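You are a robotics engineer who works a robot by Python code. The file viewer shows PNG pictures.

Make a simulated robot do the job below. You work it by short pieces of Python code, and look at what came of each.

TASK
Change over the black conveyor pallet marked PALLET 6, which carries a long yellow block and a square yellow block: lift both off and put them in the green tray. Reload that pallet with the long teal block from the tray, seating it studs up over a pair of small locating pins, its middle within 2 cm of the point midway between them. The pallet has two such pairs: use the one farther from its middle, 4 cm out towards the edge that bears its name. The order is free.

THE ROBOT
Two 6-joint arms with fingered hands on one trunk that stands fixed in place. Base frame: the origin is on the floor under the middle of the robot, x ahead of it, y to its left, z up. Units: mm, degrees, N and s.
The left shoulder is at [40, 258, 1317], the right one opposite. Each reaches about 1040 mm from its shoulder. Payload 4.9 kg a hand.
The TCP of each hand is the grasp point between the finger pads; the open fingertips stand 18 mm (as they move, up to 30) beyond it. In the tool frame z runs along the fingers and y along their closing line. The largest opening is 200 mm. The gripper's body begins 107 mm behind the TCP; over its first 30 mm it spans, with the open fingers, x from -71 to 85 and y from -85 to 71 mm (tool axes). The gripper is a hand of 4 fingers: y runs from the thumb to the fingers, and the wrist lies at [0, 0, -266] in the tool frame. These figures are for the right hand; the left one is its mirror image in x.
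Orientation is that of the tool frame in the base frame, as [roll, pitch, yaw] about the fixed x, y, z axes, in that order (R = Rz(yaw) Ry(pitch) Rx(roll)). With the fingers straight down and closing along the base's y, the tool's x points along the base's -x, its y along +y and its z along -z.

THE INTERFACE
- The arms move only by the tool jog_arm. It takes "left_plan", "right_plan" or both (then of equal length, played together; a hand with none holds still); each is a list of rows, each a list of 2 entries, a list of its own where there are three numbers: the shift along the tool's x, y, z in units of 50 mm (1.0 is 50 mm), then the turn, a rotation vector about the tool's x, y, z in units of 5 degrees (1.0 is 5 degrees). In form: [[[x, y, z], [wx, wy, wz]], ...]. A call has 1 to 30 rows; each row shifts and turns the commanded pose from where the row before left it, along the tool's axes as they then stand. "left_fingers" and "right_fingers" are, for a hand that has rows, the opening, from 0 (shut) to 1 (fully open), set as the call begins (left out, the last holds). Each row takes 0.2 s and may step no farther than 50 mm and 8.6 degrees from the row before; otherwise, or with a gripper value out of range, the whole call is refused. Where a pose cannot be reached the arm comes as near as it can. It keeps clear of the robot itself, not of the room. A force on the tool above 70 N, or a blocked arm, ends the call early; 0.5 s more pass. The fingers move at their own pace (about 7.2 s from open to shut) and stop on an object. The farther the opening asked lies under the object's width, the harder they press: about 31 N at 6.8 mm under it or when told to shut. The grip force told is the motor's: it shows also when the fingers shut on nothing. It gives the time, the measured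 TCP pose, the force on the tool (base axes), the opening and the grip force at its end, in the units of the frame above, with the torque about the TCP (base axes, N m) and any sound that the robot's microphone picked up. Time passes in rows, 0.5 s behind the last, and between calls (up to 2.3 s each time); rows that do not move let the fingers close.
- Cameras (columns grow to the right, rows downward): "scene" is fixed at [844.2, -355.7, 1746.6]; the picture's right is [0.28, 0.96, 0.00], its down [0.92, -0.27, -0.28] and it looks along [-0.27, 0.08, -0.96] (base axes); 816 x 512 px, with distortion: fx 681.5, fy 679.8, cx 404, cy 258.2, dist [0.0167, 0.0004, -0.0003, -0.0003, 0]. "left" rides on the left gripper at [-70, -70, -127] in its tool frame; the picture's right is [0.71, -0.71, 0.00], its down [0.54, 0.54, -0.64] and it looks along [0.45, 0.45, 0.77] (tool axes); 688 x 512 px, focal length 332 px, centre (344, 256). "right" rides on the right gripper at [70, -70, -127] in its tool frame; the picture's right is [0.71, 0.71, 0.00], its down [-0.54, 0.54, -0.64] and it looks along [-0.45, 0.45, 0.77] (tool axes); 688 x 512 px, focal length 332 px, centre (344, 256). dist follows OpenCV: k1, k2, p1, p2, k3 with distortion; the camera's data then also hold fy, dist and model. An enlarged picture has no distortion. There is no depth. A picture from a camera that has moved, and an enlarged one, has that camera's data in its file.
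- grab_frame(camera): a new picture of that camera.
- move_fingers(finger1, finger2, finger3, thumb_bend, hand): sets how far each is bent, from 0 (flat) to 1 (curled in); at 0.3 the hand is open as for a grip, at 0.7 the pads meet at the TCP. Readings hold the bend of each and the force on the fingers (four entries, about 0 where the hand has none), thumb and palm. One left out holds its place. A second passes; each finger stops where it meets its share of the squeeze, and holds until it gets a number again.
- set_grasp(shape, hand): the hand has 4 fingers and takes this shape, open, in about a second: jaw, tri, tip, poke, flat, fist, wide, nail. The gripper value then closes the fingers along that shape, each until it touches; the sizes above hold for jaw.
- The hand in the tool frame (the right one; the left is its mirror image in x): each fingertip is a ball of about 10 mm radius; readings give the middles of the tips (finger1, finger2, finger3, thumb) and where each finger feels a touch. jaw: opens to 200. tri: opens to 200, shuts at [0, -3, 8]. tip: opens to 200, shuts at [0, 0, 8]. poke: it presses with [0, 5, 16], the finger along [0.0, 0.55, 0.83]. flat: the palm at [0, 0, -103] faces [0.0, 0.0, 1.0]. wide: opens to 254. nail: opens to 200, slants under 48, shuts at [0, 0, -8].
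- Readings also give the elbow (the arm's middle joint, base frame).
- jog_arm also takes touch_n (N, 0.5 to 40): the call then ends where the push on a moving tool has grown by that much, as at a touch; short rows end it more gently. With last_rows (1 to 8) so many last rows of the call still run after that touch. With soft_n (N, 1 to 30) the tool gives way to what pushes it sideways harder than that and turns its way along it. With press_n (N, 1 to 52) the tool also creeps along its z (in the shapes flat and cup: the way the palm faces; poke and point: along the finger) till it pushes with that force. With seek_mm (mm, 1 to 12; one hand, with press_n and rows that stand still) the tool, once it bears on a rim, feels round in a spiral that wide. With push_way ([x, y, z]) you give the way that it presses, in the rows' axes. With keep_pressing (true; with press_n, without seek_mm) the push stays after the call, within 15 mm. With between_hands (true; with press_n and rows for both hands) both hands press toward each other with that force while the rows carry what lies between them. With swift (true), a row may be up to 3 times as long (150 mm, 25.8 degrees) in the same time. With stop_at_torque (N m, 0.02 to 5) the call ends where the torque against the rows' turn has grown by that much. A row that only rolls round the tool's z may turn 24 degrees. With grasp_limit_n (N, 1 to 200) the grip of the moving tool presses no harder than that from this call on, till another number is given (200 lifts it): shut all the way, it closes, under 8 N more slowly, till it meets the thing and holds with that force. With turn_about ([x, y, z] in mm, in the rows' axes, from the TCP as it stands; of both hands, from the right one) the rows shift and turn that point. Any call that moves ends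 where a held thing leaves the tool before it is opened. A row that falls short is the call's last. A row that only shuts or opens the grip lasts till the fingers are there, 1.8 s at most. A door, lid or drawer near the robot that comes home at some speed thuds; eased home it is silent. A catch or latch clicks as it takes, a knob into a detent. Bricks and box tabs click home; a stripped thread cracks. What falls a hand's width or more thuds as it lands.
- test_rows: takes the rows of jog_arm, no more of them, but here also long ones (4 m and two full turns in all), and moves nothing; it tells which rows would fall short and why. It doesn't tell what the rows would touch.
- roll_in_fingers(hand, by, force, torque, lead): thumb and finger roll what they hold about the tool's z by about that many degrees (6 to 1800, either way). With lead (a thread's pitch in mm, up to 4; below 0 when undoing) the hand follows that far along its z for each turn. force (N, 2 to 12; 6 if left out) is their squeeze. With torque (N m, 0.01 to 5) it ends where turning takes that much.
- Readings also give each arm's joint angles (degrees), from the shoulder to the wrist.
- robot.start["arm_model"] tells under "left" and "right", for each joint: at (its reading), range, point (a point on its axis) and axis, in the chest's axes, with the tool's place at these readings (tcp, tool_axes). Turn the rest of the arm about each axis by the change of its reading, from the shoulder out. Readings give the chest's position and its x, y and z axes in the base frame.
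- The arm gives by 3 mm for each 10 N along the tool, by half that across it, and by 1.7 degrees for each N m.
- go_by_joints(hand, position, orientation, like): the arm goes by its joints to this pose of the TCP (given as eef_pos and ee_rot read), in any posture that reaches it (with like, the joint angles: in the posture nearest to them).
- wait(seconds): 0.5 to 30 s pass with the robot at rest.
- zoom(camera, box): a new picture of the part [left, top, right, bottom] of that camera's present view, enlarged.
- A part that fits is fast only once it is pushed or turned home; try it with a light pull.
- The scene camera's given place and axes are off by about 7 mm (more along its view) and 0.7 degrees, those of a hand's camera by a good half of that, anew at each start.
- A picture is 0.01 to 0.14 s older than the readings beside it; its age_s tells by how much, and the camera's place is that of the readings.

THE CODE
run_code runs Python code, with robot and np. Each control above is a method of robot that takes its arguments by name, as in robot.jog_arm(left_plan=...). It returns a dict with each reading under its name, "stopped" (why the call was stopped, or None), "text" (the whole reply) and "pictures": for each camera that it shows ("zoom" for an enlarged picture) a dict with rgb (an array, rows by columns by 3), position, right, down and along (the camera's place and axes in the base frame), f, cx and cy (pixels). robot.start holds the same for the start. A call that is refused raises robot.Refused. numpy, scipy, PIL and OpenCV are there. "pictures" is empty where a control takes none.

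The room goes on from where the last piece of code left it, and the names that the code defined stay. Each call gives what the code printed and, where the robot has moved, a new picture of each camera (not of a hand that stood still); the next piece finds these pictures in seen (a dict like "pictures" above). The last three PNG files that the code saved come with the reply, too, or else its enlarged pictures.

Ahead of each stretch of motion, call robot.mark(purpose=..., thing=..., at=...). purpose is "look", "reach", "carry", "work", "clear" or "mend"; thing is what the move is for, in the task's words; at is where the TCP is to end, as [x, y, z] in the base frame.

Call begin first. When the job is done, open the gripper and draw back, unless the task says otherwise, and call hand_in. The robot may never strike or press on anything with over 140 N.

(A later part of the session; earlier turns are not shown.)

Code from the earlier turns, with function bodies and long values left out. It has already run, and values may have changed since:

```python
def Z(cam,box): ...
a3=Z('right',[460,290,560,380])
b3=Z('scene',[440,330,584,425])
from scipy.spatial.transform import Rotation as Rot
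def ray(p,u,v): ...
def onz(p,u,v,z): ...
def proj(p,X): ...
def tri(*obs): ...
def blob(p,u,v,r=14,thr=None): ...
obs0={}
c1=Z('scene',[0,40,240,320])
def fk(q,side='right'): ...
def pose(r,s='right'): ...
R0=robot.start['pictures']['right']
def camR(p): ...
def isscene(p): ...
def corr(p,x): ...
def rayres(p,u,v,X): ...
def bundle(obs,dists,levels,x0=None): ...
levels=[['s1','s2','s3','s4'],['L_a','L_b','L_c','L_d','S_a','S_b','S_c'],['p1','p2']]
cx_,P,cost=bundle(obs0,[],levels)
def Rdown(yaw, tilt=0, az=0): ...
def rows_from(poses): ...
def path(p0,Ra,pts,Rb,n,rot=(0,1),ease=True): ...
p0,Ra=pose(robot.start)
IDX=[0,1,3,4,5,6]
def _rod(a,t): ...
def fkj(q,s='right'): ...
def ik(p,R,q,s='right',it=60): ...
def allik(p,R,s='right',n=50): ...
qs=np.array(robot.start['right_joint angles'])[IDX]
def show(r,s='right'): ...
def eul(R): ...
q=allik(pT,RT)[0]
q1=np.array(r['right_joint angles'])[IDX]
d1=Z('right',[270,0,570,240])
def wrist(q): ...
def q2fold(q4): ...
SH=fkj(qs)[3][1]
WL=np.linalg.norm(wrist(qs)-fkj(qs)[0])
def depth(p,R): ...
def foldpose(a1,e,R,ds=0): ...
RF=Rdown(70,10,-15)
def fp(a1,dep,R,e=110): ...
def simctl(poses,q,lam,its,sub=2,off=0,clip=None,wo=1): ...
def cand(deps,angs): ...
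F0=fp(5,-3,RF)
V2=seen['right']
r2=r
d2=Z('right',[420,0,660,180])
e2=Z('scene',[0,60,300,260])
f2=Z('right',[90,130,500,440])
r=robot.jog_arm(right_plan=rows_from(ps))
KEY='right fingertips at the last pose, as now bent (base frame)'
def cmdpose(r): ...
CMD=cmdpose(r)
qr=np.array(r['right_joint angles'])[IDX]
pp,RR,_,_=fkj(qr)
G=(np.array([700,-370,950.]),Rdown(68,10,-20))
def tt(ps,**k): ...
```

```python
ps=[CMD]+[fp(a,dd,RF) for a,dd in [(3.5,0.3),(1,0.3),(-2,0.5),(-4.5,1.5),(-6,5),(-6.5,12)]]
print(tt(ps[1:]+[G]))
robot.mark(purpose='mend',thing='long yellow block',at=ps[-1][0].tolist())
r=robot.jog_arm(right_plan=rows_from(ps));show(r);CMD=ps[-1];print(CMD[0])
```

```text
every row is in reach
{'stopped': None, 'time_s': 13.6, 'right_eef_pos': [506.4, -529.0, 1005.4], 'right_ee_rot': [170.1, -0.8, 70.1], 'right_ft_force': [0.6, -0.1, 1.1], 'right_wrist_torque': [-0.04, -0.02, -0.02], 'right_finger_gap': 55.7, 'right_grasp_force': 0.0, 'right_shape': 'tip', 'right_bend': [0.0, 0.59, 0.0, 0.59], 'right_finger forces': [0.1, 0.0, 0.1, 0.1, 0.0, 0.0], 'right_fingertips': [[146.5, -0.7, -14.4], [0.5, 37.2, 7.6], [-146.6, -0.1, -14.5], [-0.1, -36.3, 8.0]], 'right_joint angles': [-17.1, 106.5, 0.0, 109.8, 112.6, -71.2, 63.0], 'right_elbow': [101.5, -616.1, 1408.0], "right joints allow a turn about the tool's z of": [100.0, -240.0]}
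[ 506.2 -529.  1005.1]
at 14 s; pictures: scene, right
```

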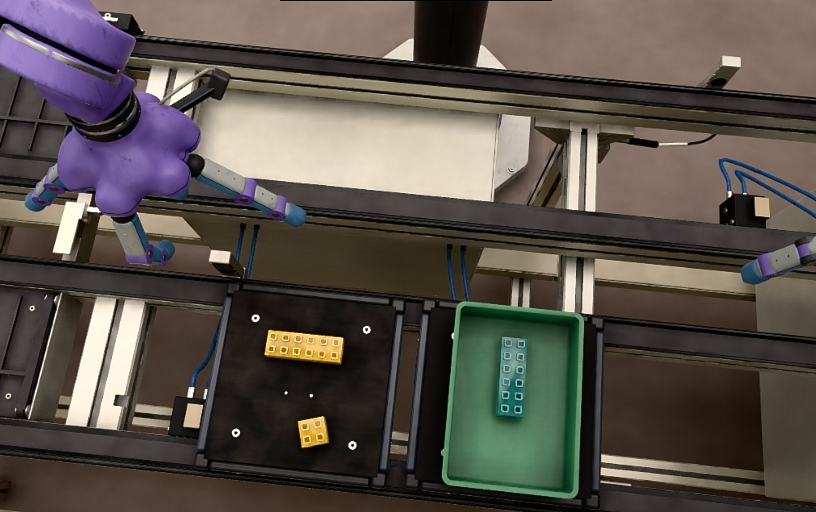

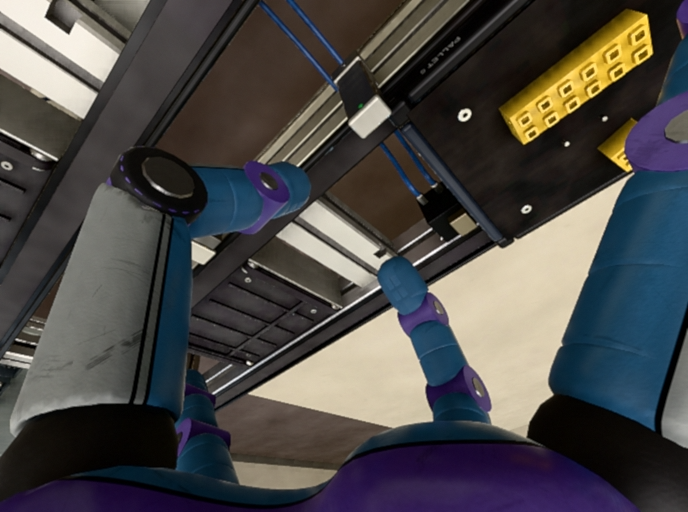

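```python
V3=seen['right'];r3=r
d3=Z('right',[420,0,688,230])
print('normal',tt([fp(-6.5,d,RF) for d in (16,25)]+[G]))
print('start',tt([fp(-6.5,d,RF) for d in (16,25)]+[(p0,Ra)]))
qr=np.array(r['right_joint angles'])[IDX];pp,RR,_,_=fkj(qr);print(pp,eul(RR),depth(pp,RR),depth(*CMD))
c=cmdpose(r);print(c[0],eul(c[1]),depth(*c))
for d in (8,6,5,4,3,2,1):
    print(d,'up',tt([fp(-6.5,d,RF)]+[fp(a,d,RF) for a in np.arange(-6,6,1)]+[fp(6,12,RF),G]))
```

```text
normal right hand would fall short: row 3 (row 3: joint 2 at its end (1 is at the shoulder); short by 141.0 mm and 1.0 degrees; anot
start every row is in reach
[ 506.4 -530.1 1003.2] [170.1099900973318, -0.6772960533724337, 70.12780219531636] 13.127906203215165 12.000000109237996
[ 506.5 -529.  1005.1] [170.39454820703665, -0.8586326298637879, 70.06883260411611] 14.078968930961747
8 up right hand would fall short: row 15 (row 15: joint 2 at its end (1 is at the shoulder); short by 154.0 mm and 1.0 degrees; an
6 up right hand would fall short: row 15 (row 15: joint 2 at its end (1 is at the shoulder); short by 154.0 mm and 1.0 degrees; an
5 up right hand would fall short: row 15 (row 15: joint 2 at its end (1 is at the shoulder); short by 154.0 mm and 1.0 degrees; an
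4 up right hand would fall short: row 15 (row 15: joint 2 at its end (1 is at the shoulder); short by 154.0 mm and 1.0 degrees; an
3 up right hand would fall short: row 15 (row 15: joint 2 at its end (1 is at the shoulder); short by 154.0 mm and 1.0 degrees; an
2 up every row is in reach
1 up every row is in reach
at 14 s; pictures: scene, 115_zoom.png
```

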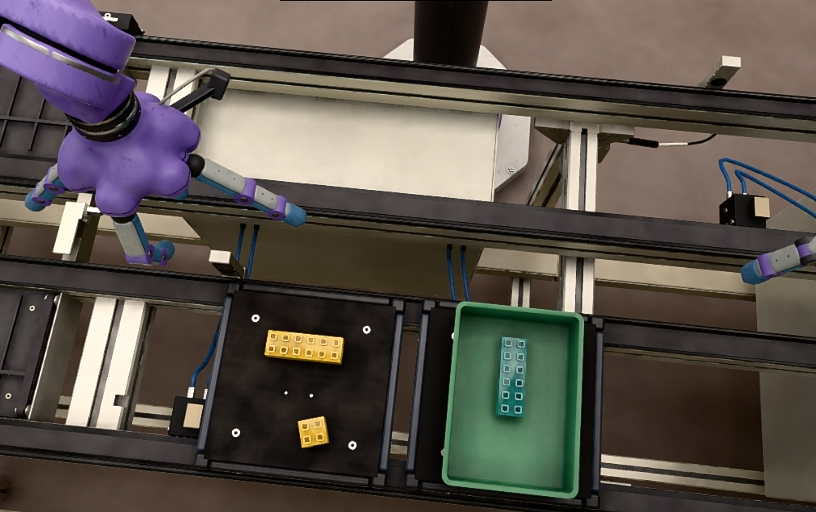

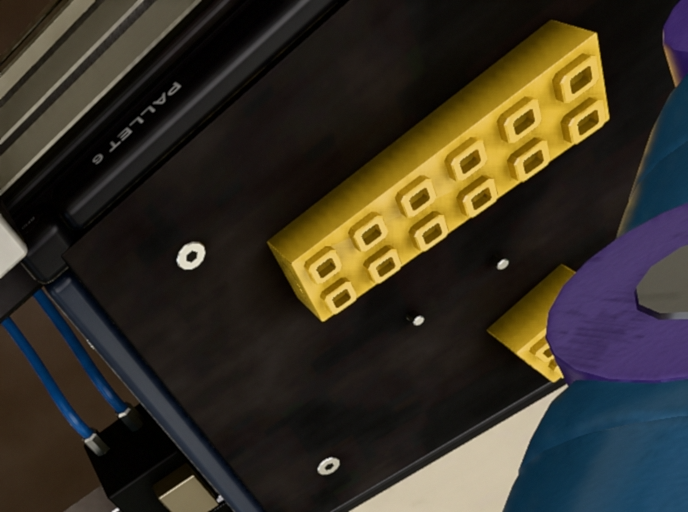

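```python
U=(p0,Ra)
for d in (3,2,1,0,-1):
    base=[fp(-6.5,d,RF)]+[fp(a,d,RF) for a in np.arange(-6,6,1)]+[fp(6,12,RF),fp(6,30,RF)]
    print(d,'rise  G:',tt(base+[G])[:60],'| U:',tt(base+[U])[:60])
    base=[fp(-6.5,d,RF),fp(-6.5,12,RF),fp(-6.5,30,RF)]
    print(d,'touch G:',tt(base+[G])[:60],'| U:',tt(base+[U])[:60])
    base=[fp(-6.5,5,RF),fp(-6.5,d,RF),fp(-8,d,RF),fp(-10,d,RF),fp(-10,5,RF),fp(-10,12,RF),fp(-6.5,30,RF)]
    print(d,'sink  G:',tt(base+[G])[:60],'| U:',tt(base+[U])[:60])
    base=[fp(-6.5,d,RF)]*10+[fp(-6.5,12,RF),fp(-6.5,30,RF)]
    print(d,'dwell G:',tt(base+[G])[:60],'| U:',tt(base+[U])[:60])
```

```text
3 rise  G: right hand would fall short: row 16 (row 16: joint 2 at its  | U: every row is in reach
3 touch G: right hand would fall short: row 4 (row 4: joint 2 at its en | U: every row is in reach
3 sink  G: right hand would fall short: row 8 (row 8: joint 2 at its en | U: every row is in reach
3 dwell G: right hand would fall short: row 13 (row 13: joint 2 at its  | U: every row is in reach
2 rise  G: right hand would fall short: row 16 (row 16: joint 2 at its  | U: every row is in reach
2 touch G: right hand would fall short: row 4 (row 4: joint 2 at its en | U: every row is in reach
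2 sink  G: right hand would fall short: row 8 (row 8: joint 2 at its en | U: every row is in reach
2 dwell G: right hand would fall short: row 13 (row 13: joint 2 at its  | U: every row is in reach
1 rise  G: right hand would fall short: row 16 (row 16: joint 2 at its  | U: every row is in reach
1 touch G: every row is in reach | U: every row is in reach
1 sink  G: every row is in reach | U: every row is in reach
1 dwell G: every row is in reach | U: every row is in reach
0 rise  G: right hand would fall short: row 16 (row 16: joint 2 at its  | U: every row is in reach
0 touch G: every row is in reach | U: every row is in reach
0 sink  G: every row is in reach | U: every row is in reach
0 dwell G: every row is in reach | U: every row is in reach
-1 rise  G: right hand would fall short: row 16 (row 16: joint 2 at its  | U: every row is in reach
-1 touch G: every row is in reach | U: every row is in reach
-1 sink  G: every row is in reach | U: every row is in reach
-1 dwell G: every row is in reach | U: every row is in reach
at 14 s; pictures: scene
```

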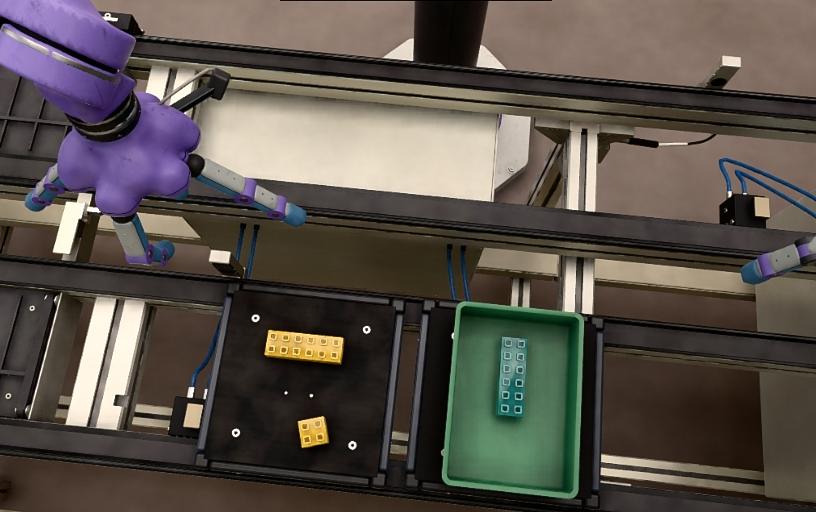

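```python
def J(r): 
    qr=np.array(r['right_joint angles'])[IDX];pp,RR,_,_=fkj(qr)
    print(r['time_s'],r['stopped'],qr,r['right_eef_pos'],r['right_ee_rot'],'depth',round(depth(pp,RR),2),[ (k,r[k]) for k in r if 'reach' in k])
ps=[CMD]+[fp(a,dd,RF) for a,dd in [(-5.5,4),(-4.5,0.5),(-4.5,-0.6),(-4.6,-1.2)]]
t=tt(ps[1:]);print(t)
if 'every' in t:
    robot.mark(purpose='mend',thing='long yellow block',at=ps[-1][0].tolist())
    r=robot.jog_arm(right_plan=rows_from(ps));CMD=ps[-1];J(r)
```

```text
every row is in reach
14.7 None [ -7.6  94.5 109.7 111.1 -87.1  66.6] [502.4, -538.1, 1020.4] [170.1, -0.8, 70.1] depth 1.04 []
at 15 s; pictures: scene, right
```

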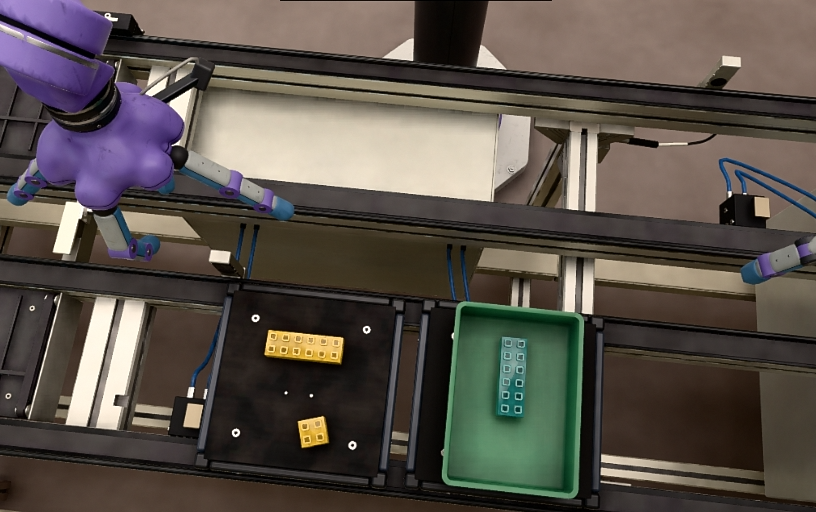

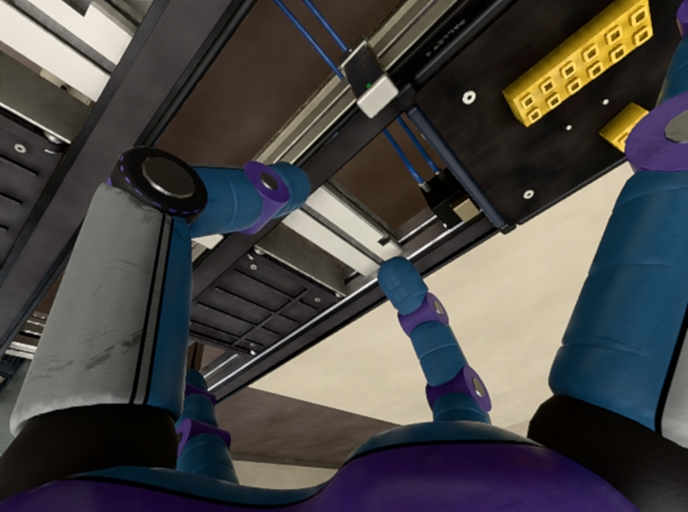

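```python
V4=seen['right'];r4=r
pa,RA_,_,_=fkj(q1)
for t in np.arange(0.88,0.97,0.01):
    pp,RR,_,_=fkj(qs+(q-qs)*t);qq,ok=ik(pp,RR,q1)
    print(round(t,2),pa-pp,np.degrees(Rot.from_matrix(RA_@RR.T).as_rotvec()),qq)
qq,ok=ik(pa,RA_,q);print(qq,((qq-qs)/(q-qs)).round(2).tolist())
print(CMD[0],eul(CMD[1]));c=cmdpose(r);print(c[0],eul(c[1]),depth(*c))
qr=np.array(r['right_joint angles'])[IDX];print(fkj(qr)[0])
for V_,r_ in ((R0,robot.start),(V2,r2),(V3,r3),(V4,r4)):
    p_,R_=pose(r_);print(p_, V_['position']-R_@np.array([70,-70,-127.]))
```

```text
0.88 [16.7 24.7  7.5] [ 1.7 -2.9 -4. ] [-46.6 145.3  88.  155.  -43.4  24.8]
0.89 [13.3 19.9  6.3] [ 1.8 -2.8 -3.2] [-46.8 146.2  87.9 155.7 -43.1  25.6]
0.9 [ 9.9 15.1  5. ] [ 1.8 -2.7 -2.5] [-47.  147.2  87.8 156.4 -42.9  26.5]
0.91 [ 6.5 10.2  3.5] [ 1.8 -2.6 -1.7] [-47.2 148.1  87.7 157.1 -42.7  27.4]
0.92 [3.  5.2 1.9] [ 1.8 -2.4 -0.9] [-47.3 149.1  87.6 157.7 -42.5  28.2]
0.93 [-0.3  0.2  0.2] [ 1.9 -2.3 -0.1] [-47.4 150.   87.5 158.4 -42.3  29.1]
0.94 [-3.7 -4.9 -1.6] [ 1.9 -2.2  0.6] [-47.6 151.   87.4 159.1 -42.2  30.1]
0.95 [ -7.1 -10.1  -3.6] [ 1.9 -2.   1.4] [-47.6 152.   87.3 159.7 -42.   31. ]
0.96 [-10.4 -15.3  -5.7] [ 2.  -1.9  2.2] [-47.7 152.9  87.2 160.4 -41.9  31.9]
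[  31.9   32.2   89.1   87.5 -143.2   72.8] [0.9, 0.91, 0.77, 0.93, 0.85, 0.91]
[ 500.6 -540.1 1019.7] [170.03728921273594, -0.8671724090795567, 70.07558484878629]
[ 500.8 -540.3 1019.7] [170.3361924482346, -0.9025515919348311, 70.0747219256304] 0.3606100852205781
[ 502.1 -540.6 1018.8]
[ 503.1 -571.  1103.9] [ 502.5 -572.4 1105.7]
[ 502.4 -542.4 1090.6] [ 501.7 -541.6 1089.2]
[ 506.4 -529.  1005.4] [ 505.6 -528.2 1005.4]
[ 502.4 -538.1 1020.4] [ 500.8 -540.4 1021.3]
at 15 s; pictures: scene
```

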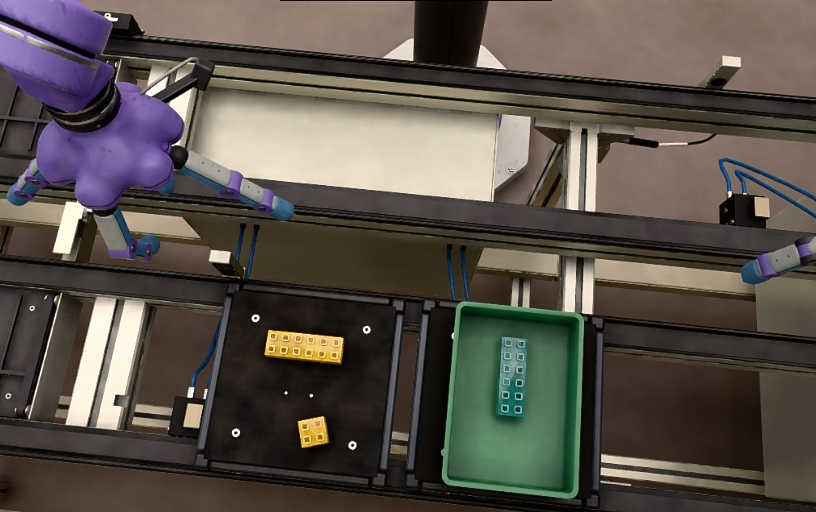

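```python
import re
X_=(np.array([700,-330,1150.]),Rdown(68))
def side(ps,**k):
    t=robot.test_rows(right_plan=rows_from([CMD]+ps+[X_]),**k)['text'].split('\n')[0]
    m=re.search(r'\(row (\d+): (.*?);',t)
    if int(m.group(1))<=len(ps): return 'short%s'%m.group(1)
    return 'up' if 'joint 2' in m.group(2) or 'joint 4' in m.group(2) else ('DOWN' if 'joint 5' in m.group(2) else m.group(2))
def RY(y): return Rdown(70+y,10,-15)
def out(a,y=0): return [fp(a,3,RY(y)),fp(a,12,RY(y)),fp(a,30,RY(y))]
print('plain',side(out(-4.6)))
for d in (2,1,0.5,0,-0.5,-1,-1.3):
    res={}
    res['sink']=side([fp(a,d,RF) for a in (-6,-8,-10,-12)]+out(-12))
    res['sinkfast']=side([fp(a,d,RF) for a in (-11,)]+out(-12))
    res['rise']=side([fp(a,d,RF) for a in (-3,-1,1,3)]+out(3))
    res['yaw+']=side([fp(-4.6,d,RY(y)) for y in (8,16,24,32,40)]+out(-4.6,48))
    res['yaw++']=side([fp(-4.6,d,RY(y)) for y in (23,46)]+out(-4.6,60))
    res['yaw-']=side([fp(-4.6,d,RY(-y)) for y in (8,16,24,32,40)]+out(-4.6,-48))
    res['both']=side([fp(-4.6-y/6,d,RY(y)) for y in (8,16,24,32,40)]+out(-12,48))
    res['dwell']=side([fp(-4.6-0.1*i,d,RF) for i in range(12)]+out(-6))
    print(d,res)
```

```text
plain up
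2 {'sink': 'up', 'sinkfast': 'up', 'rise': 'up', 'yaw+': 'up', 'yaw++': 'up', 'yaw-': 'up', 'both': 'up', 'dwell': 'up'}
1 {'sink': 'up', 'sinkfast': 'up', 'rise': 'up', 'yaw+': 'up', 'yaw++': 'DOWN', 'yaw-': 'up', 'both': 'up', 'dwell': 'up'}
0.5 {'sink': 'up', 'sinkfast': 'up', 'rise': 'up', 'yaw+': 'DOWN', 'yaw++': 'DOWN', 'yaw-': 'up', 'both': 'up', 'dwell': 'up'}
0 {'sink': 'up', 'sinkfast': 'up', 'rise': 'up', 'yaw+': 'up', 'yaw++': 'up', 'yaw-': 'up', 'both': 'up', 'dwell': 'up'}
-0.5 {'sink': 'up', 'sinkfast': 'up', 'rise': 'up', 'yaw+': 'up', 'yaw++': 'up', 'yaw-': 'up', 'both': 'up', 'dwell': 'up'}
-1 {'sink': 'up', 'sinkfast': 'up', 'rise': 'up', 'yaw+': 'up', 'yaw++': 'up', 'yaw-': 'up', 'both': 'up', 'dwell': 'up'}
-1.3 {'sink': 'up', 'sinkfast': 'short1', 'rise': 'short4', 'yaw+': 'up', 'yaw++': 'up', 'yaw-': 'up', 'both': 'up', 'dwell': 'up'}
at 15 s; pictures: scene
```

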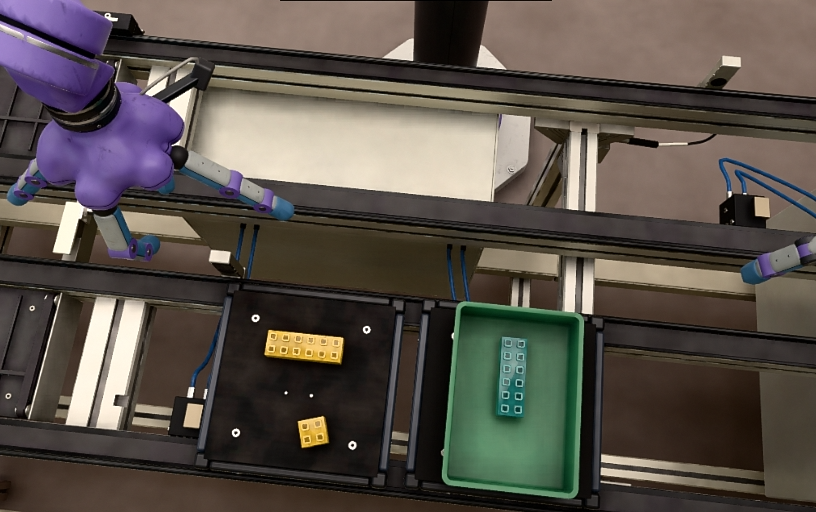

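```python
import time
t0=time.time()
for nm,step,n,da in (('yaw8',8,6,0),('yaw16',16,3,0),('yaw23',23,3,0),('yaw23x1',23,1,0),('y23+s',23,2,-3),('y23+s6',23,1,-7)):
    res=[]
    for d in (6,4,3,2,1.5,1,0.5,0,-0.5,-1):
        ps=[fp(-4.6+da*i,d,RY(step*i)) for i in range(1,n+1)]
        a=-4.6+da*n;y=step*n
        res.append((d,side(ps+[fp(a,dd,RY(y)) for dd in (6,12,30)])))
    print(nm,res)
for prof in ([-1,-0.5,0,0.5,1.5,3,6],[0,0.3,0.7,1.3,2.2,3.5,6],[0,1,2,4,6],[-1,0,1,3,6],[-1,1,4],[0,1,3],[0.5,2,6]):
    print(prof,[(st,side([fp(-4.6,d,RY(st*(i+1))) for i,d in enumerate(prof)]+[fp(-4.6,dd,RY(st*len(prof))) for dd in (12,30)])) for st in (4,8,12,16,23)])
print(time.time()-t0)
```

```text
yaw8 [(6, 'up'), (4, 'up'), (3, 'up'), (2, 'up'), (1.5, 'DOWN'), (1, 'up'), (0.5, 'up'), (0, 'up'), (-0.5, 'up'), (-1, 'up')]
yaw16 [(6, 'up'), (4, 'up'), (3, 'up'), (2, 'up'), (1.5, 'up'), (1, 'up'), (0.5, 'up'), (0, 'up'), (-0.5, 'up'), (-1, 'up')]
yaw23 [(6, 'up'), (4, 'up'), (3, 'up'), (2, 'up'), (1.5, 'up'), (1, 'up'), (0.5, 'up'), (0, 'up'), (-0.5, 'up'), (-1, 'up')]
yaw23x1 [(6, 'up'), (4, 'up'), (3, 'up'), (2, 'up'), (1.5, 'up'), (1, 'up'), (0.5, 'up'), (0, 'up'), (-0.5, 'up'), (-1, 'up')]
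y23+s [(6, 'up'), (4, 'DOWN'), (3, 'up'), (2, 'up'), (1.5, 'up'), (1, 'DOWN'), (0.5, 'up'), (0, 'up'), (-0.5, 'up'), (-1, 'up')]
y23+s6 [(6, 'up'), (4, 'up'), (3, 'up'), (2, 'up'), (1.5, 'up'), (1, 'up'), (0.5, 'up'), (0, 'up'), (-0.5, 'up'), (-1, 'short1')]
[-1, -0.5, 0, 0.5, 1.5, 3, 6] [(4, 'up'), (8, 'up'), (12, 'up'), (16, 'DOWN'), (23, 'DOWN')]
[0, 0.3, 0.7, 1.3, 2.2, 3.5, 6] [(4, 'up'), (8, 'DOWN'), (12, 'DOWN'), (16, 'DOWN'), (23, 'DOWN')]
[0, 1, 2, 4, 6] [(4, 'up'), (8, 'up'), (12, 'up'), (16, 'DOWN'), (23, 'DOWN')]
[-1, 0, 1, 3, 6] [(4, 'up'), (8, 'up'), (12, 'up'), (16, 'up'), (23, 'DOWN')]
[-1, 1, 4] [(4, 'up'), (8, 'up'), (12, 'up'), (16, 'up'), (23, 'up')]
[0, 1, 3] [(4, 'up'), (8, 'up'), (12, 'up'), (16, 'DOWN'), (23, 'up')]
[0.5, 2, 6] [(4, 'up'), (8, 'up'), (12, 'up'), (16, 'DOWN'), (23, 'up')]
22.63795256614685
at 15 s; pictures: scene
```

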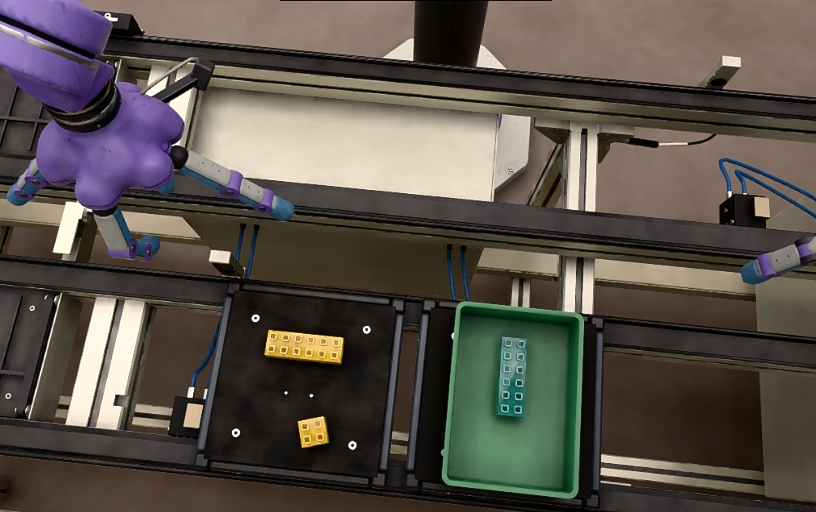

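```python
print('bolt',tri((corr(c1,cx_),208,313),(corr(f2,cx_),168,18)))
prof=[-0.3,0.1,0.5,1.1,2.0,3.4,6]
for da in (0,-0.5,-1):
    res=[]
    for o in (-0.5,0,0.5,1):
        ps=[fp(-4.6+da*(i+1),d+o,RY(23*(i+1))) for i,d in enumerate(prof)]
        res.append(side(ps+[fp(-4.6+7*da,dd,RY(177)) for dd in (10,30)]))
    print(da,res)
```

```text
bolt (array([ 405. , -651.5,  849.1]), [np.float64(0.814487944273353), np.float64(0.8144879442733541)])
0 ['DOWN', 'DOWN', 'DOWN', 'DOWN']
-0.5 ['DOWN', 'DOWN', 'DOWN', 'DOWN']
-1 ['DOWN', 'DOWN', 'DOWN', 'DOWN']
at 15 s; pictures: scene
```

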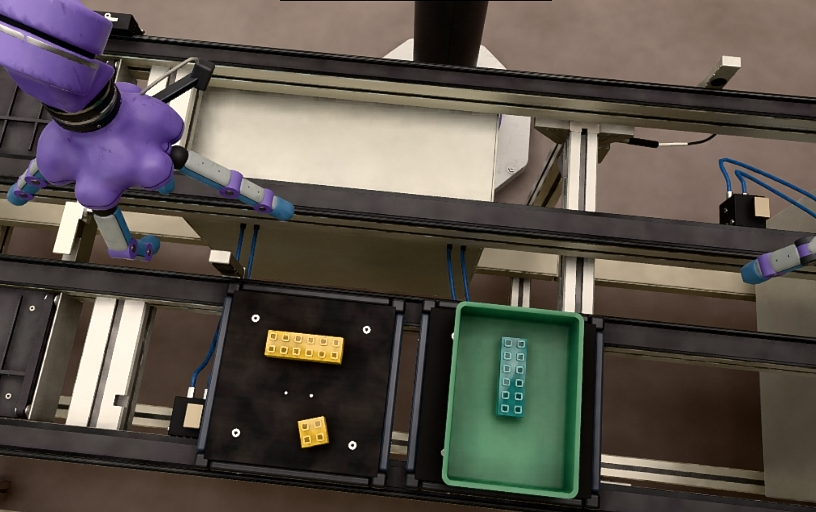

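```python
ps=[CMD]+[fp(-4.6-0.6*(i+1),d-0.4,RY(23*(i+1))) for i,d in enumerate(prof)]+[fp(-9,11,RY(173)),fp(-9,20,RY(177))]
ps+=path(*ps[-1],[[660,-444,975]],Rdown(247.7,10,-22.3),9)[1:]
t=tt(ps[1:]);print(t,min(a[0][2] for a in ps))
if 'every' in t:
    robot.mark(purpose='mend',thing='long yellow block',at=ps[-1][0].tolist())
    r=robot.jog_arm(right_plan=rows_from(ps),swift=True);CMD=ps[-1];J(r);show(r)
```

```text
every row is in reach 975.0
18.8 None [  34.9   23.1   86.6   77.8 -147.  -101.8] [660.7, -443.8, 974.6] [-170.1, 0.0, -112.1] depth 306.42 []
{'stopped': None, 'time_s': 18.8, 'right_eef_pos': [660.7, -443.8, 974.6], 'right_ee_rot': [-170.1, 0.0, -112.1], 'right_ft_force': [-0.2, 0.0, -0.3], 'right_wrist_torque': [0.05, 0.04, 0.0], 'right_finger_gap': 55.7, 'right_grasp_force': 0.0, 'right_shape': 'tip', 'right_bend': [0.0, 0.59, 0.0, 0.59], 'right_finger forces': [0.0, 0.0, 0.0, 0.0, 0.0, 0.0], 'right_fingertips': [[146.5, -0.7, -14.4], [0.5, 37.2, 7.6], [-146.6, -0.1, -14.5], [-0.1, -36.3, 8.0]], 'right_joint angles': [34.9, 23.1, 0.0, 86.6, 77.8, -147.0, -101.8], 'right_elbow': [260.6, -404.8, 1055.9], "right joints allow a turn about the tool's z of": [270.0, -70.0]}
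at 19 s; pictures: scene, right
```

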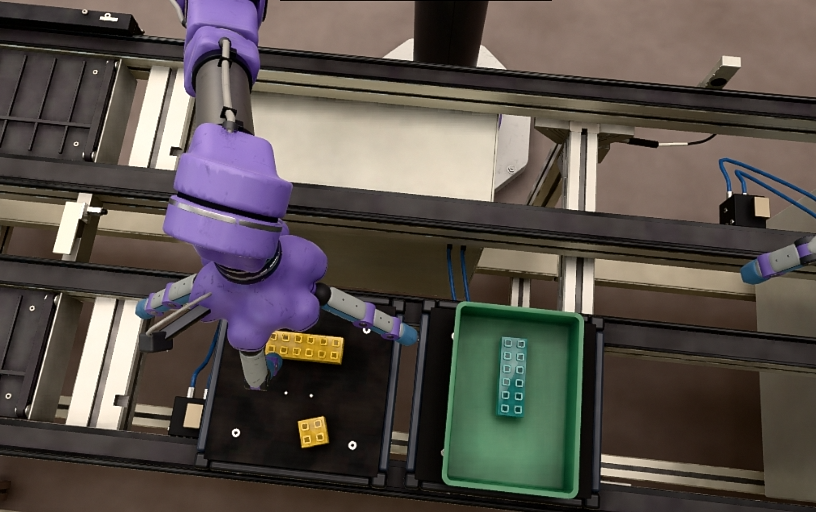

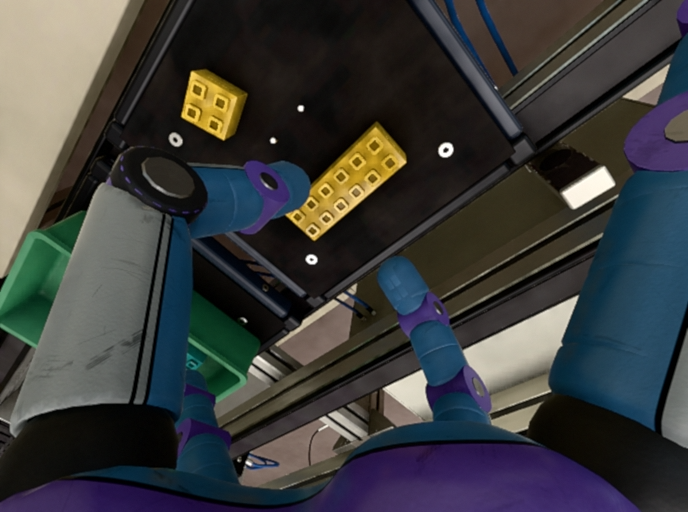

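```python
V5=seen['right'];r5=r
d5=Z('right',[155,50,475,290])
def addblobs(obs,p,keys,rr=None):
    c=corr(p,cx_)
    for k in keys:
        u,v=proj(c,P[k]);dist=(P[k]-c['position'])@c['along']
        rad=int((9 if k[0]=='s' else 6)*p['f']/dist)
        if not(rad<u<p['rgb'].shape[1]-rad and rad<v<p['rgb'].shape[0]-rad): continue
        a=blob(p,u,v,rad);a=blob(p,*a,rad)
        obs[k].append((p,*a));print(k,np.array(a),np.array(a)-[u,v])
obs={k:list(v) for k,v in obs0.items()}
addblobs(obs,d1,['s1','s3','s4','p1','p2']);addblobs(obs,d2,['s1','s3','s4','p1','p2']);addblobs(obs,d3,['s1','s3','p1','p2']);addblobs(obs,d5,['s1','s2','s4','p1','p2'])
obs['L_a']+=[(d1,150,265),(d2,167,197),(d3,293,264)]
obs['L_b']+=[(d1,415,23),(d3,597,33)]
obs['L_c']+=[(d1,212,332),(d2,207,267),(d3,324,322)]
obs['L_d']+=[(d1,461,122),(d2,494,36),(d3,610,119)]
obs['S_b']+=[(d1,505,303),(d2,500,231)]
obs['S_c']+=[(d1,493,402),(d2,468,349)]
cx_,P,cost=bundle(obs,[],levels)
def report():
    print(cx_.round(2).tolist(),cost)
    for k in P: print(k,P[k],[round(np.linalg.norm(rayres(corr(p,cx_),u,v,P[k])[0]),1).item() for p,u,v in obs[k]])
    for a,b in [('s1','s2'),('s3','s4'),('s1','s3'),('s2','s4'),('p1','p2'),('L_a','L_b'),('L_a','L_c'),('S_a','S_b')]:
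        d=P[b]-P[a];print(a,b,np.linalg.norm(d).round(1),np.degrees(np.arctan2(d[1],d[0])).round(1))
report()
p_,R_=pose(r2)
for nm,a,b in (('PIP',(289,422),(645,420)),('DIP',(336,436),(580,294))):
    X,e=tri((corr(e2,cx_),*a),(corr(f2,cx_),*b));print(nm,R_.T@(X-p_),e)
def onplane(p,u,v,X0,n):
    o,d=ray(p,u,v);return o+d*((X0-o)@n)/(d@n)
for nm,uv in (('tPIP',(135,75)),('tDIP',(299,83))): print(nm,R_.T@(onplane(corr(f2,cx_),*uv,p_+R_[:,0]*12,R_[:,0])-p_))
for nm,uv,o in (('iBase',(412,165),0),('iPIP',(557,268),12),('iDIP',(651,315),11),('iTip',(714,324),0)): print(nm,R_.T@(onplane(corr(e2,cx_),*uv,p_+R_[:,1]*o,R_[:,1])-p_))
```

```text
s1 [ 58.3 255.2] [1.9 1.1]
s3 [293.4 482.9] [1.3 1.3]
s4 [604.1 266.1] [4.1 1.3]
p1 [337.6 333.4] [0.7 0.9]
p2 [411.6 276.2] [0.7 1.1]
s1 [ 64.3 193.2] [-2.   3.2]
s3 [229.8 456. ] [-2.2  1.9]
s4 [596.7 196.4] [-1.7  3.2]
p1 [315.7 275.2] [-4.1  2.9]
p2 [402.  209.2] [-4.9  3.4]
s1 [190.6 255.5] [-0.5 -0. ]
s3 [328.1 465.5] [-0.7  0.2]
p1 [418.2 320.1] [-2.  -0.2]
p2 [502.3 263.9] [-2.5  0. ]
s1 [622.9 212.8] [ 9.8 -1.2]
s2 [336.4 446.7] [ 6.7 -1.2]
s4 [ 46.3 190.9] [ 7.7 -1.3]
p1 [313.6 124.3] [10.7 -2.6]
p2 [254.2 192.9] [10.3 -2.8]
[3.98, -5.97, 6.28, 0.28, 0.24, -0.09, -3.63, -2.31, 2.34, 0.15, 0.12, 0.47] 33.25024250146144
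s1 [ 613.  -483.   859.9] [0.1, 0.9, 0.1, 0.2, 0.5, 0.3]
s2 [ 668.8 -347.3  860. ] [0.3, 0.4, 0.2]
s3 [ 748.9 -538.6  859.9] [0.3, 0.0, 0.2, 0.1, 0.3]
s4 [ 804.5 -403.2  859.8] [0.1, 1.5, 1.1, 0.7, 0.7]
p1 [ 719.2 -466.7  864.6] [0.2, 0.3, 0.1, 0.2, 0.4, 0.3]
p2 [ 731.4 -437.   864.6] [0.1, 0.3, 0.2, 0.1, 0.5, 0.5]
L_a [ 637.5 -467.6  878.6] [0.3, 0.7, 0.5, 0.9, 0.4]
L_b [ 674.1 -378.8  878.7] [0.1, 0.3, 0.2, 0.4]
L_c [ 667.  -479.7  878.6] [0.1, 0.2, 0.3, 0.6, 0.3]
L_d [ 703.4 -390.7  878.7] [0.2, 0.1, 0.4, 0.3, 0.4]
S_a [ 758.9 -458.6  878.6] [0.2, 0.2]
S_b [ 761.7 -427.3  878.6] [0.3, 0.2, 0.5, 0.5]
S_c [ 790.6 -461.5  878.8] [0.2, 0.3, 0.4, 0.2]
T_b [ 743.  -157.1  893.5] [0.0, 0.0]
T_s1 [ 741.4 -182.1  896.1] [0.1, 0.1]
T_s2 [ 747.3 -166.9  897.3] [0.1, 0.1]
s1 s2 146.7 67.6
s3 s4 146.4 67.7
s1 s3 146.8 -22.2
s2 s4 146.7 -22.4
p1 p2 32.1 67.6
L_a L_b 96.1 67.6
L_a L_c 31.8 -22.2
S_a S_b 31.3 84.9
PIP [ 10.4  69.1 -44.6] [np.float64(0.0366155402989108), np.float64(0.03661554029860222)]
DIP [ 9.5 54.3 -7.3] [np.float64(0.32056409600850766), np.float64(0.32056409600852875)]
tPIP [ 12.  -78.  -47.5]
tDIP [ 12.  -54.5 -17.7]
iBase [  61.3   -0.  -108.6]
iPIP [103.4  12.  -67.1]
iDIP [131.3  11.  -36.6]
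iTip [149.8  -0.  -14.7]
at 19 s; pictures: 361_zoom.png
```

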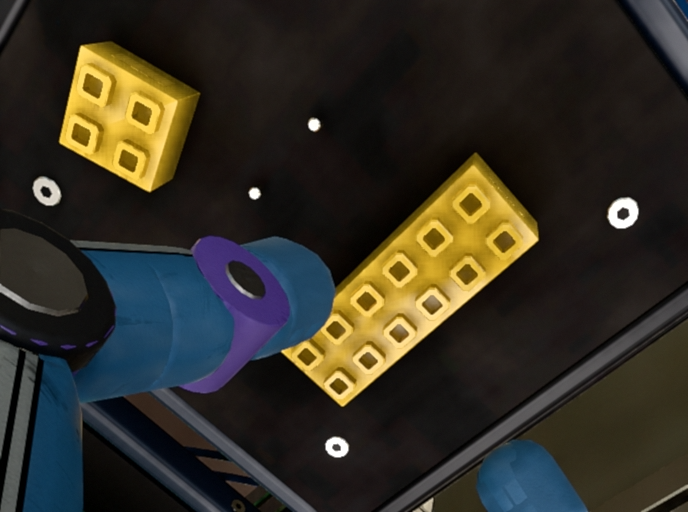

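```python
g1=Z('scene',[430,292,606,402]);g2=Z('scene',[425,395,601,505]);g3=Z('right',[0,200,280,410])
```

```text
at 19 s; pictures: 362_zoom.png, 363_zoom.png, 364_zoom.png
```

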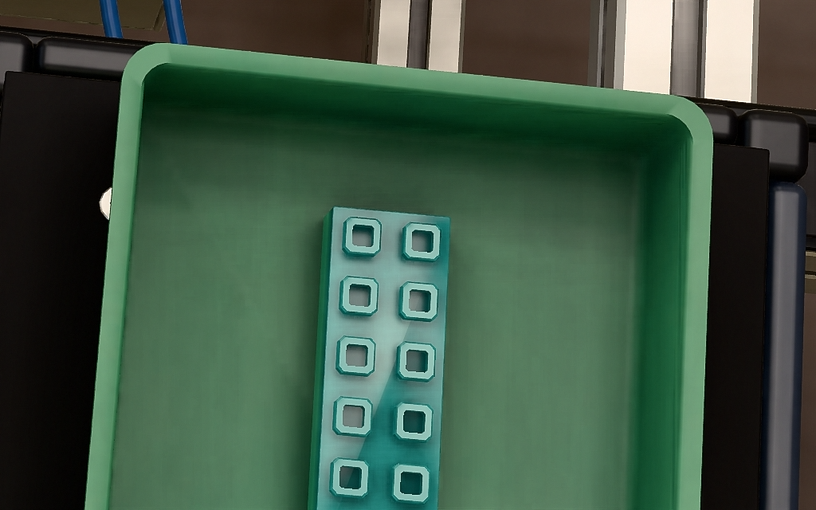

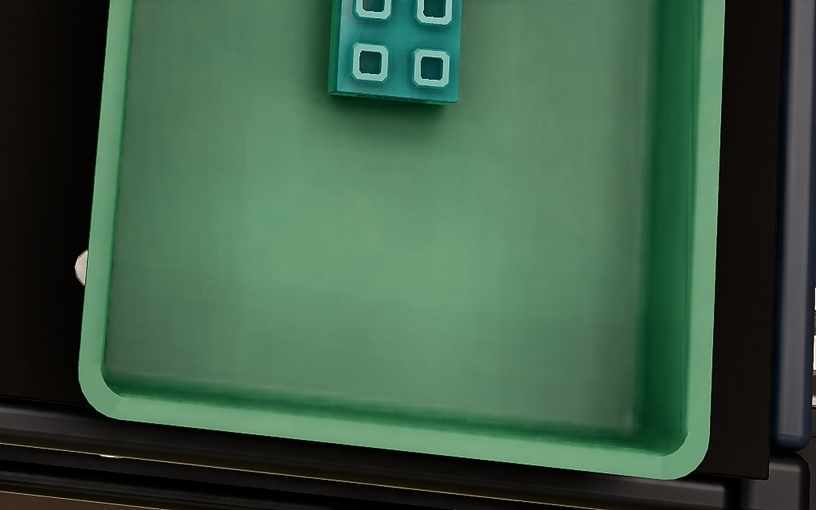

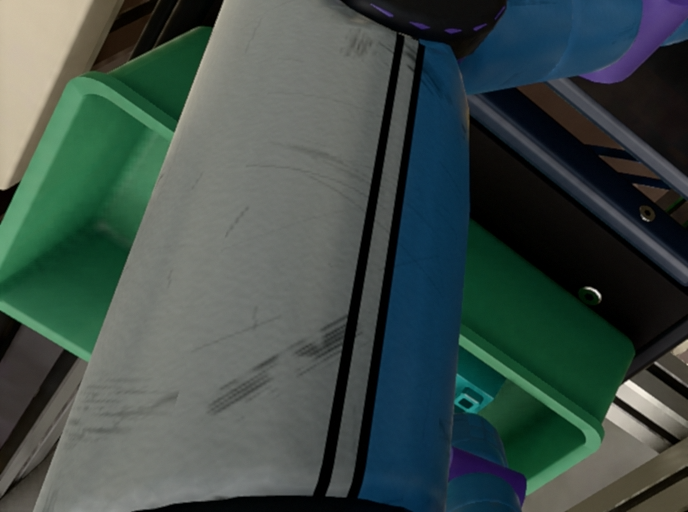

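```python
C=lambda p:corr(p,cx_)
print('inner near corner',tri((C(g1),151,69),(C(g3),584,440),(C(a3),332,237)))
print('inner far corner',tri((C(g2),108,388),(C(g3),87,93)))
print('teal corner',tri((C(b3),488,48),(C(a3),346,323),(C(g3),493,397)), tri((C(b3),457,75),(C(a3),316,334),(C(g3),466,403)))
zr=917.5
E={'near':[(g1,170,63),(g1,668,114)],'far':[(g2,125,395),(g2,665,455)],'vm':[(g1,143,90),(g2,102,365)],'vp':[(g1,692,140),(g2,687,435)]}
E={k:np.array([onz(C(p),u,v,zr) for p,u,v in e]) for k,e in E.items()}
for k,e in E.items(): d=e[1]-e[0];print(k,np.degrees(np.arctan2(d[1],d[0])))
TC=np.mean([e.mean(0) for e in E.values()],0);TA=np.radians(-22.3)
U_=np.array([np.cos(TA),np.sin(TA),0]);V_=np.array([-np.sin(TA),np.cos(TA),0]);TC[2]=0
uvz=lambda X:np.array([(X-TC)@U_,(X-TC)@V_,X[2]])
print(TC)
for k,e in E.items(): print(k,uvz(e[0]),uvz(e[1]))
for zf in (866,873):
    print(zf,'floor',[uvz(onz(C(p),u,v,zf)) for p,u,v in [(g1,640,165),(g2,632,425),(g2,130,376),(g1,160,105),(g2,328,94),(g2,445,104)]])
for zt in (886,892):
    T=[onz(C(b3),*uv,zt) for uv in [(353,36),(488,48),(470,465),(331,455)]]
    print(zt,[uvz(t) for t in T],np.linalg.norm(T[0]-T[3]),np.mean(T,0))
for zf in (866,873): print(zf,uvz(onz(C(a3),287,249,zf)),uvz(onz(C(a3),295,277,zf+19)))
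```

```text
inner near corner (array([ 686.4, -226.5,  921.1]), [np.float64(0.21734299534412463), np.float64(0.9227119639918341), np.float64(0.9286169665541998)])
inner far corner (array([ 873.9, -303.2,  913.7]), [np.float64(0.18643761257941432), np.float64(0.18643761257949185)])
teal corner (array([ 741. , -156.7,  882.4]), [np.float64(2.1607762737635023), np.float64(10.107098895794046), np.float64(11.49314551717775)]) (array([ 746.4, -166.5,  890.9]), [np.float64(0.9266233648840564), np.float64(5.741986367124004), np.float64(6.32406531150753)])
near 67.75394205063024
far 67.63390005746199
vm -22.413167938625968
vp -22.60189870536303
[ 806.5 -198.7    0. ]
near [-103.7  -66.3  917.5] [-103.8   66.7  917.5]
far [103.  -66.9 917.5] [103.2  67.  917.5]
vm [-95.6 -72.9 917.5] [ 96.5 -73.2 917.5]
vp [-97.5  73.3 917.5] [ 97.9  72.3 917.5]
866 floor [array([-100.3,   71.5,  866. ]), array([ 97.6,  70.3, 866. ]), array([ 99.1, -62.2, 866. ]), array([-103.2,  -64.3,  866. ]), array([ 21., -15., 866.]), array([ 20.4,  16.7, 866. ])]
873 floor [array([-98.8,  69.9, 873. ]), array([ 97.5,  68.7, 873. ]), array([ 99. , -62.8, 873. ]), array([-101.7,  -64.8,  873. ]), array([ 21.6, -15.9, 873. ]), array([ 20.9,  15.5, 873. ])]
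886 [array([-75.4, -16.4, 886. ]), array([-75.9,  15.6, 886. ]), array([ 20.7,  16.6, 886. ]), array([ 21.8, -15.2, 886. ])] 97.24237421116881 [ 781.4 -188.2  886. ]
892 [array([-74.3, -17.1, 892. ]), array([-74.8,  14.6, 892. ]), array([ 21.2,  15.6, 892. ]), array([ 22.3, -16. , 892. ])] 96.5609559962004 [ 781.8 -189.3  892. ]
866 [-68.8   9.2 866. ] [-71.1  -4.8 885. ]
873 [-71.4  -1.3 873. ] [-73.8 -15.6 892. ]
at 19 s; pictures: none, as the robot has not moved
```

```python
print(tri((C(b3),353,36),(C(g3),493,397),(C(a3),295,277)),tri((C(b3),387,69),(C(g3),466,403),(C(a3),287,308)))
ZF=873.;ZR=919.
def fingerballs(gap):
    r=gap/2+10;B=[]
    ch=[(r,8,10),(r+5,5,10.5),(r+18,-14,12),(76+(r-37)*0.5,-46,14),(60,-108,14)]
    idle=[(147,-14,10.5),(131,-36,12),(103,-67,13),(60,-108,14)]
    for c,ax in ((ch,1),(idle,0)):
        c=np.array(c,float)
        for a,b in zip(c[:-1],c[1:]):
            for t in np.linspace(0,1,7):
                x=a+(b-a)*t
                for s in (1,-1):
                    p=np.array([0,0,x[1],x[2]]);p[ax]=s*x[0];B.append(p)
    return np.array(B)
def sdbox(X,lo,hi):
    d=np.maximum(np.array(lo)-X,X-np.array(hi));return np.linalg.norm(np.maximum(d,0),axis=1)+np.minimum(d.max(1),0)
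WALLS=[([102.5,-79,860],[109,79,ZR]),([-109,-79,860],[-102.5,79,ZR]),([-109,72,860],[109,79,ZR]),([-109,-79,860],[109,-72,ZR]),([99,-79,860],[109,79,885]),([-109,-79,860],[109,-69,885]),([-109,69,860],[109,79,885])]
TEAL=([-74.6,-17,ZF],[22,15.5,ZF+22])
def T3(X): X=np.atleast_2d(X);return np.c_[(X-TC)@U_,(X-TC)@V_,X[:,2]]
def handclear(p,R,gap,boxes):
    B=fingerballs(gap);X=T3(p+B[:,:3]@R.T)
    return [ (sdbox(X,*b)-B[:,3]).min() for b in boxes],(X[:,2]-B[:,3]).min()
edge=np.array([[a,b,z] for z in (0,19) for a in (-16,16) for b in np.linspace(-48,48,25)]+[[a,b,0] for b in (-48,48) for a in (-8,0,8)])
def placeY(u0,v0,th,o,tau,t0=5):
    az=-22.3+th;Rb=Rdown(0,tau-t0,az)@Rdown(0).T@Rot.from_euler('z',az,degrees=True).as_matrix()
    c=TC+U_*u0+V_*v0+[0,0,ZF+16*np.sin(np.radians(abs(tau-t0)))]
    p=c+Rb@np.array([-8*np.sin(np.radians(t0)),o,14.5+8]);R=Rdown(247.7+th,tau,az)
    return p,R,c+edge@Rb.T
def score(x,v=False):
    p,R,Eg=placeY(*x);h,_=handclear(p,R,39,WALLS+[TEAL]);h2,_=handclear(p,R,31,[TEAL]);X=T3(Eg)
    b=[sdbox(X,*w).min() for w in WALLS+[TEAL]];reach=np.linalg.norm(p-R[:,2]*WL-SH)
    if v: print(np.array(x),'hand',np.array(h+h2),'block',np.array(b),'reach',round(reach),p)
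    return min(min(h+h2),min(b),(772-reach))
from scipy.optimize import differential_evolution as de
for om,tm in ((16,12),(22,12),(22,15),(28,15),(22,18)):
    s=de(lambda x:-score(x),[(30,75),(-40,40),(-40,40),(-om,om),(8,tm)],seed=1,maxiter=60,popsize=10,tol=0.01,polish=False)
    print(om,tm,-s.fun);score(s.x,True)
```

```text
(array([ 731.6, -186.4,  891.4]), [np.float64(0.4187206560217537), np.float64(1.4365605806453134), np.float64(1.3344385781505355)]) (array([ 741.5, -182. ,  895. ]), [np.float64(0.27553776542073694), np.float64(0.9385543872905693), np.float64(0.8706589397538156)])
16 12 4.30488880749726
[ 44.6 -16.6   0.2 -16.   12. ] hand [ 4.4 50.1 11.4 25.6 16.6 25.6 33.3  4.3  4.3] block [ 41.8 128.8  40.5   7.3  38.3   4.3  37.5   4.3] reach 758 [ 832.3 -244.5  897.2]
22 12 5.052933736252646
[ 45.4 -15.   -3.8 -22.   12. ] hand [ 5.1 49.6  8.5 20.5 17.3 22.1 30.   5.2  5.6] block [ 38.  126.6  37.9   8.1  34.5   5.1  35.    5.1] reach 758 [ 830.1 -248.   897.2]
22 15 6.338875683097108
[ 47.4 -14.4  -1.1 -21.8  15. ] hand [ 6.4 49.4  9.  23.4 17.2 22.9 30.9  6.5  6.7] block [ 38.4 129.9  38.    9.3  34.9   6.3  35.1   6.4] reach 747 [ 832.  -248.2  897.8]
28 15 6.911043512623232
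[ 48.3 -11.8  -4.1 -27.8  14.9] hand [ 6.9 49.   6.9 18.2 17.8 20.4 28.5  7.   7.5] block [ 35.  128.4  34.5  11.2  31.5   8.2  31.8   6.9] reach 747 [ 830.3 -250.7  897.8]
22 18 7.177489636844808
[ 49.3 -13.7   0.4 -22.   17.9] hand [ 7.3 49.2  9.2 21.7 17.9 22.1 31.4  7.2  7.3] block [ 37.3 131.6  37.6  10.2  33.8   7.2  34.6   7.2] reach 737 [ 833.4 -248.3  898.3]
at 19 s; pictures: none, as the robot has not moved
```

```python
LC=np.mean([P[k] for k in ('L_a','L_b','L_c','L_d')],0);ZP=859.7
RG=Rdown(247.65,4,-22.35)
pg=np.r_[LC[:2],ZP+15]-20*V_-8*RG[:,2];print(LC,pg)
robot.mark(purpose='reach',thing='long yellow block',at=pg.tolist())
def go(pts,R,n,rot=(0,1),ease=True,**k):
    global CMD,r
    ps=path(*CMD,pts,R,n,rot,ease)
    t=robot.test_rows(right_plan=rows_from(ps))['text']
    assert 'every row' in t,t
    r=robot.jog_arm(right_plan=rows_from(ps),**k);CMD=ps[-1];brief(r);return r
def brief(r):
    skip=('text','pictures','chest position','chest axes','right_shape','right_elbow',"right joints allow a turn about the tool's z of")
    print({k.replace('right_',''):r[k] for k in r if not k.startswith('left') and k not in skip})
go([pg+[0,0,50],pg+[0,0,14]],RG,6,right_fingers=0.24)
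```

```text
[ 670.5 -429.2  878.6] [ 662.4 -447.5  882.7]
{'stopped': None, 'time_s': 20.4, 'eef_pos': [662.3, -447.8, 896.3], 'ee_rot': [-175.9, 0.0, -112.2], 'ft_force': [-0.4, -0.4, 0.0], 'wrist_torque': [-0.02, 0.0, -0.02], 'finger_gap': 47.0, 'grasp_force': 0.1, 'bend': [0.0, 0.61, 0.0, 0.61], 'finger forces': [0.0, 0.0, 0.0, 0.1, 0.1, 0.1], 'fingertips': [[146.4, 0.6, -12.8], [-0.6, 33.5, 7.3], [-146.2, -0.1, -12.9], [0.5, -33.6, 7.9]], 'joint angles': [34.7, 21.1, 0.0, 75.2, 68.4, -136.3, -112.7]}
at 20 s; pictures: scene, right
```

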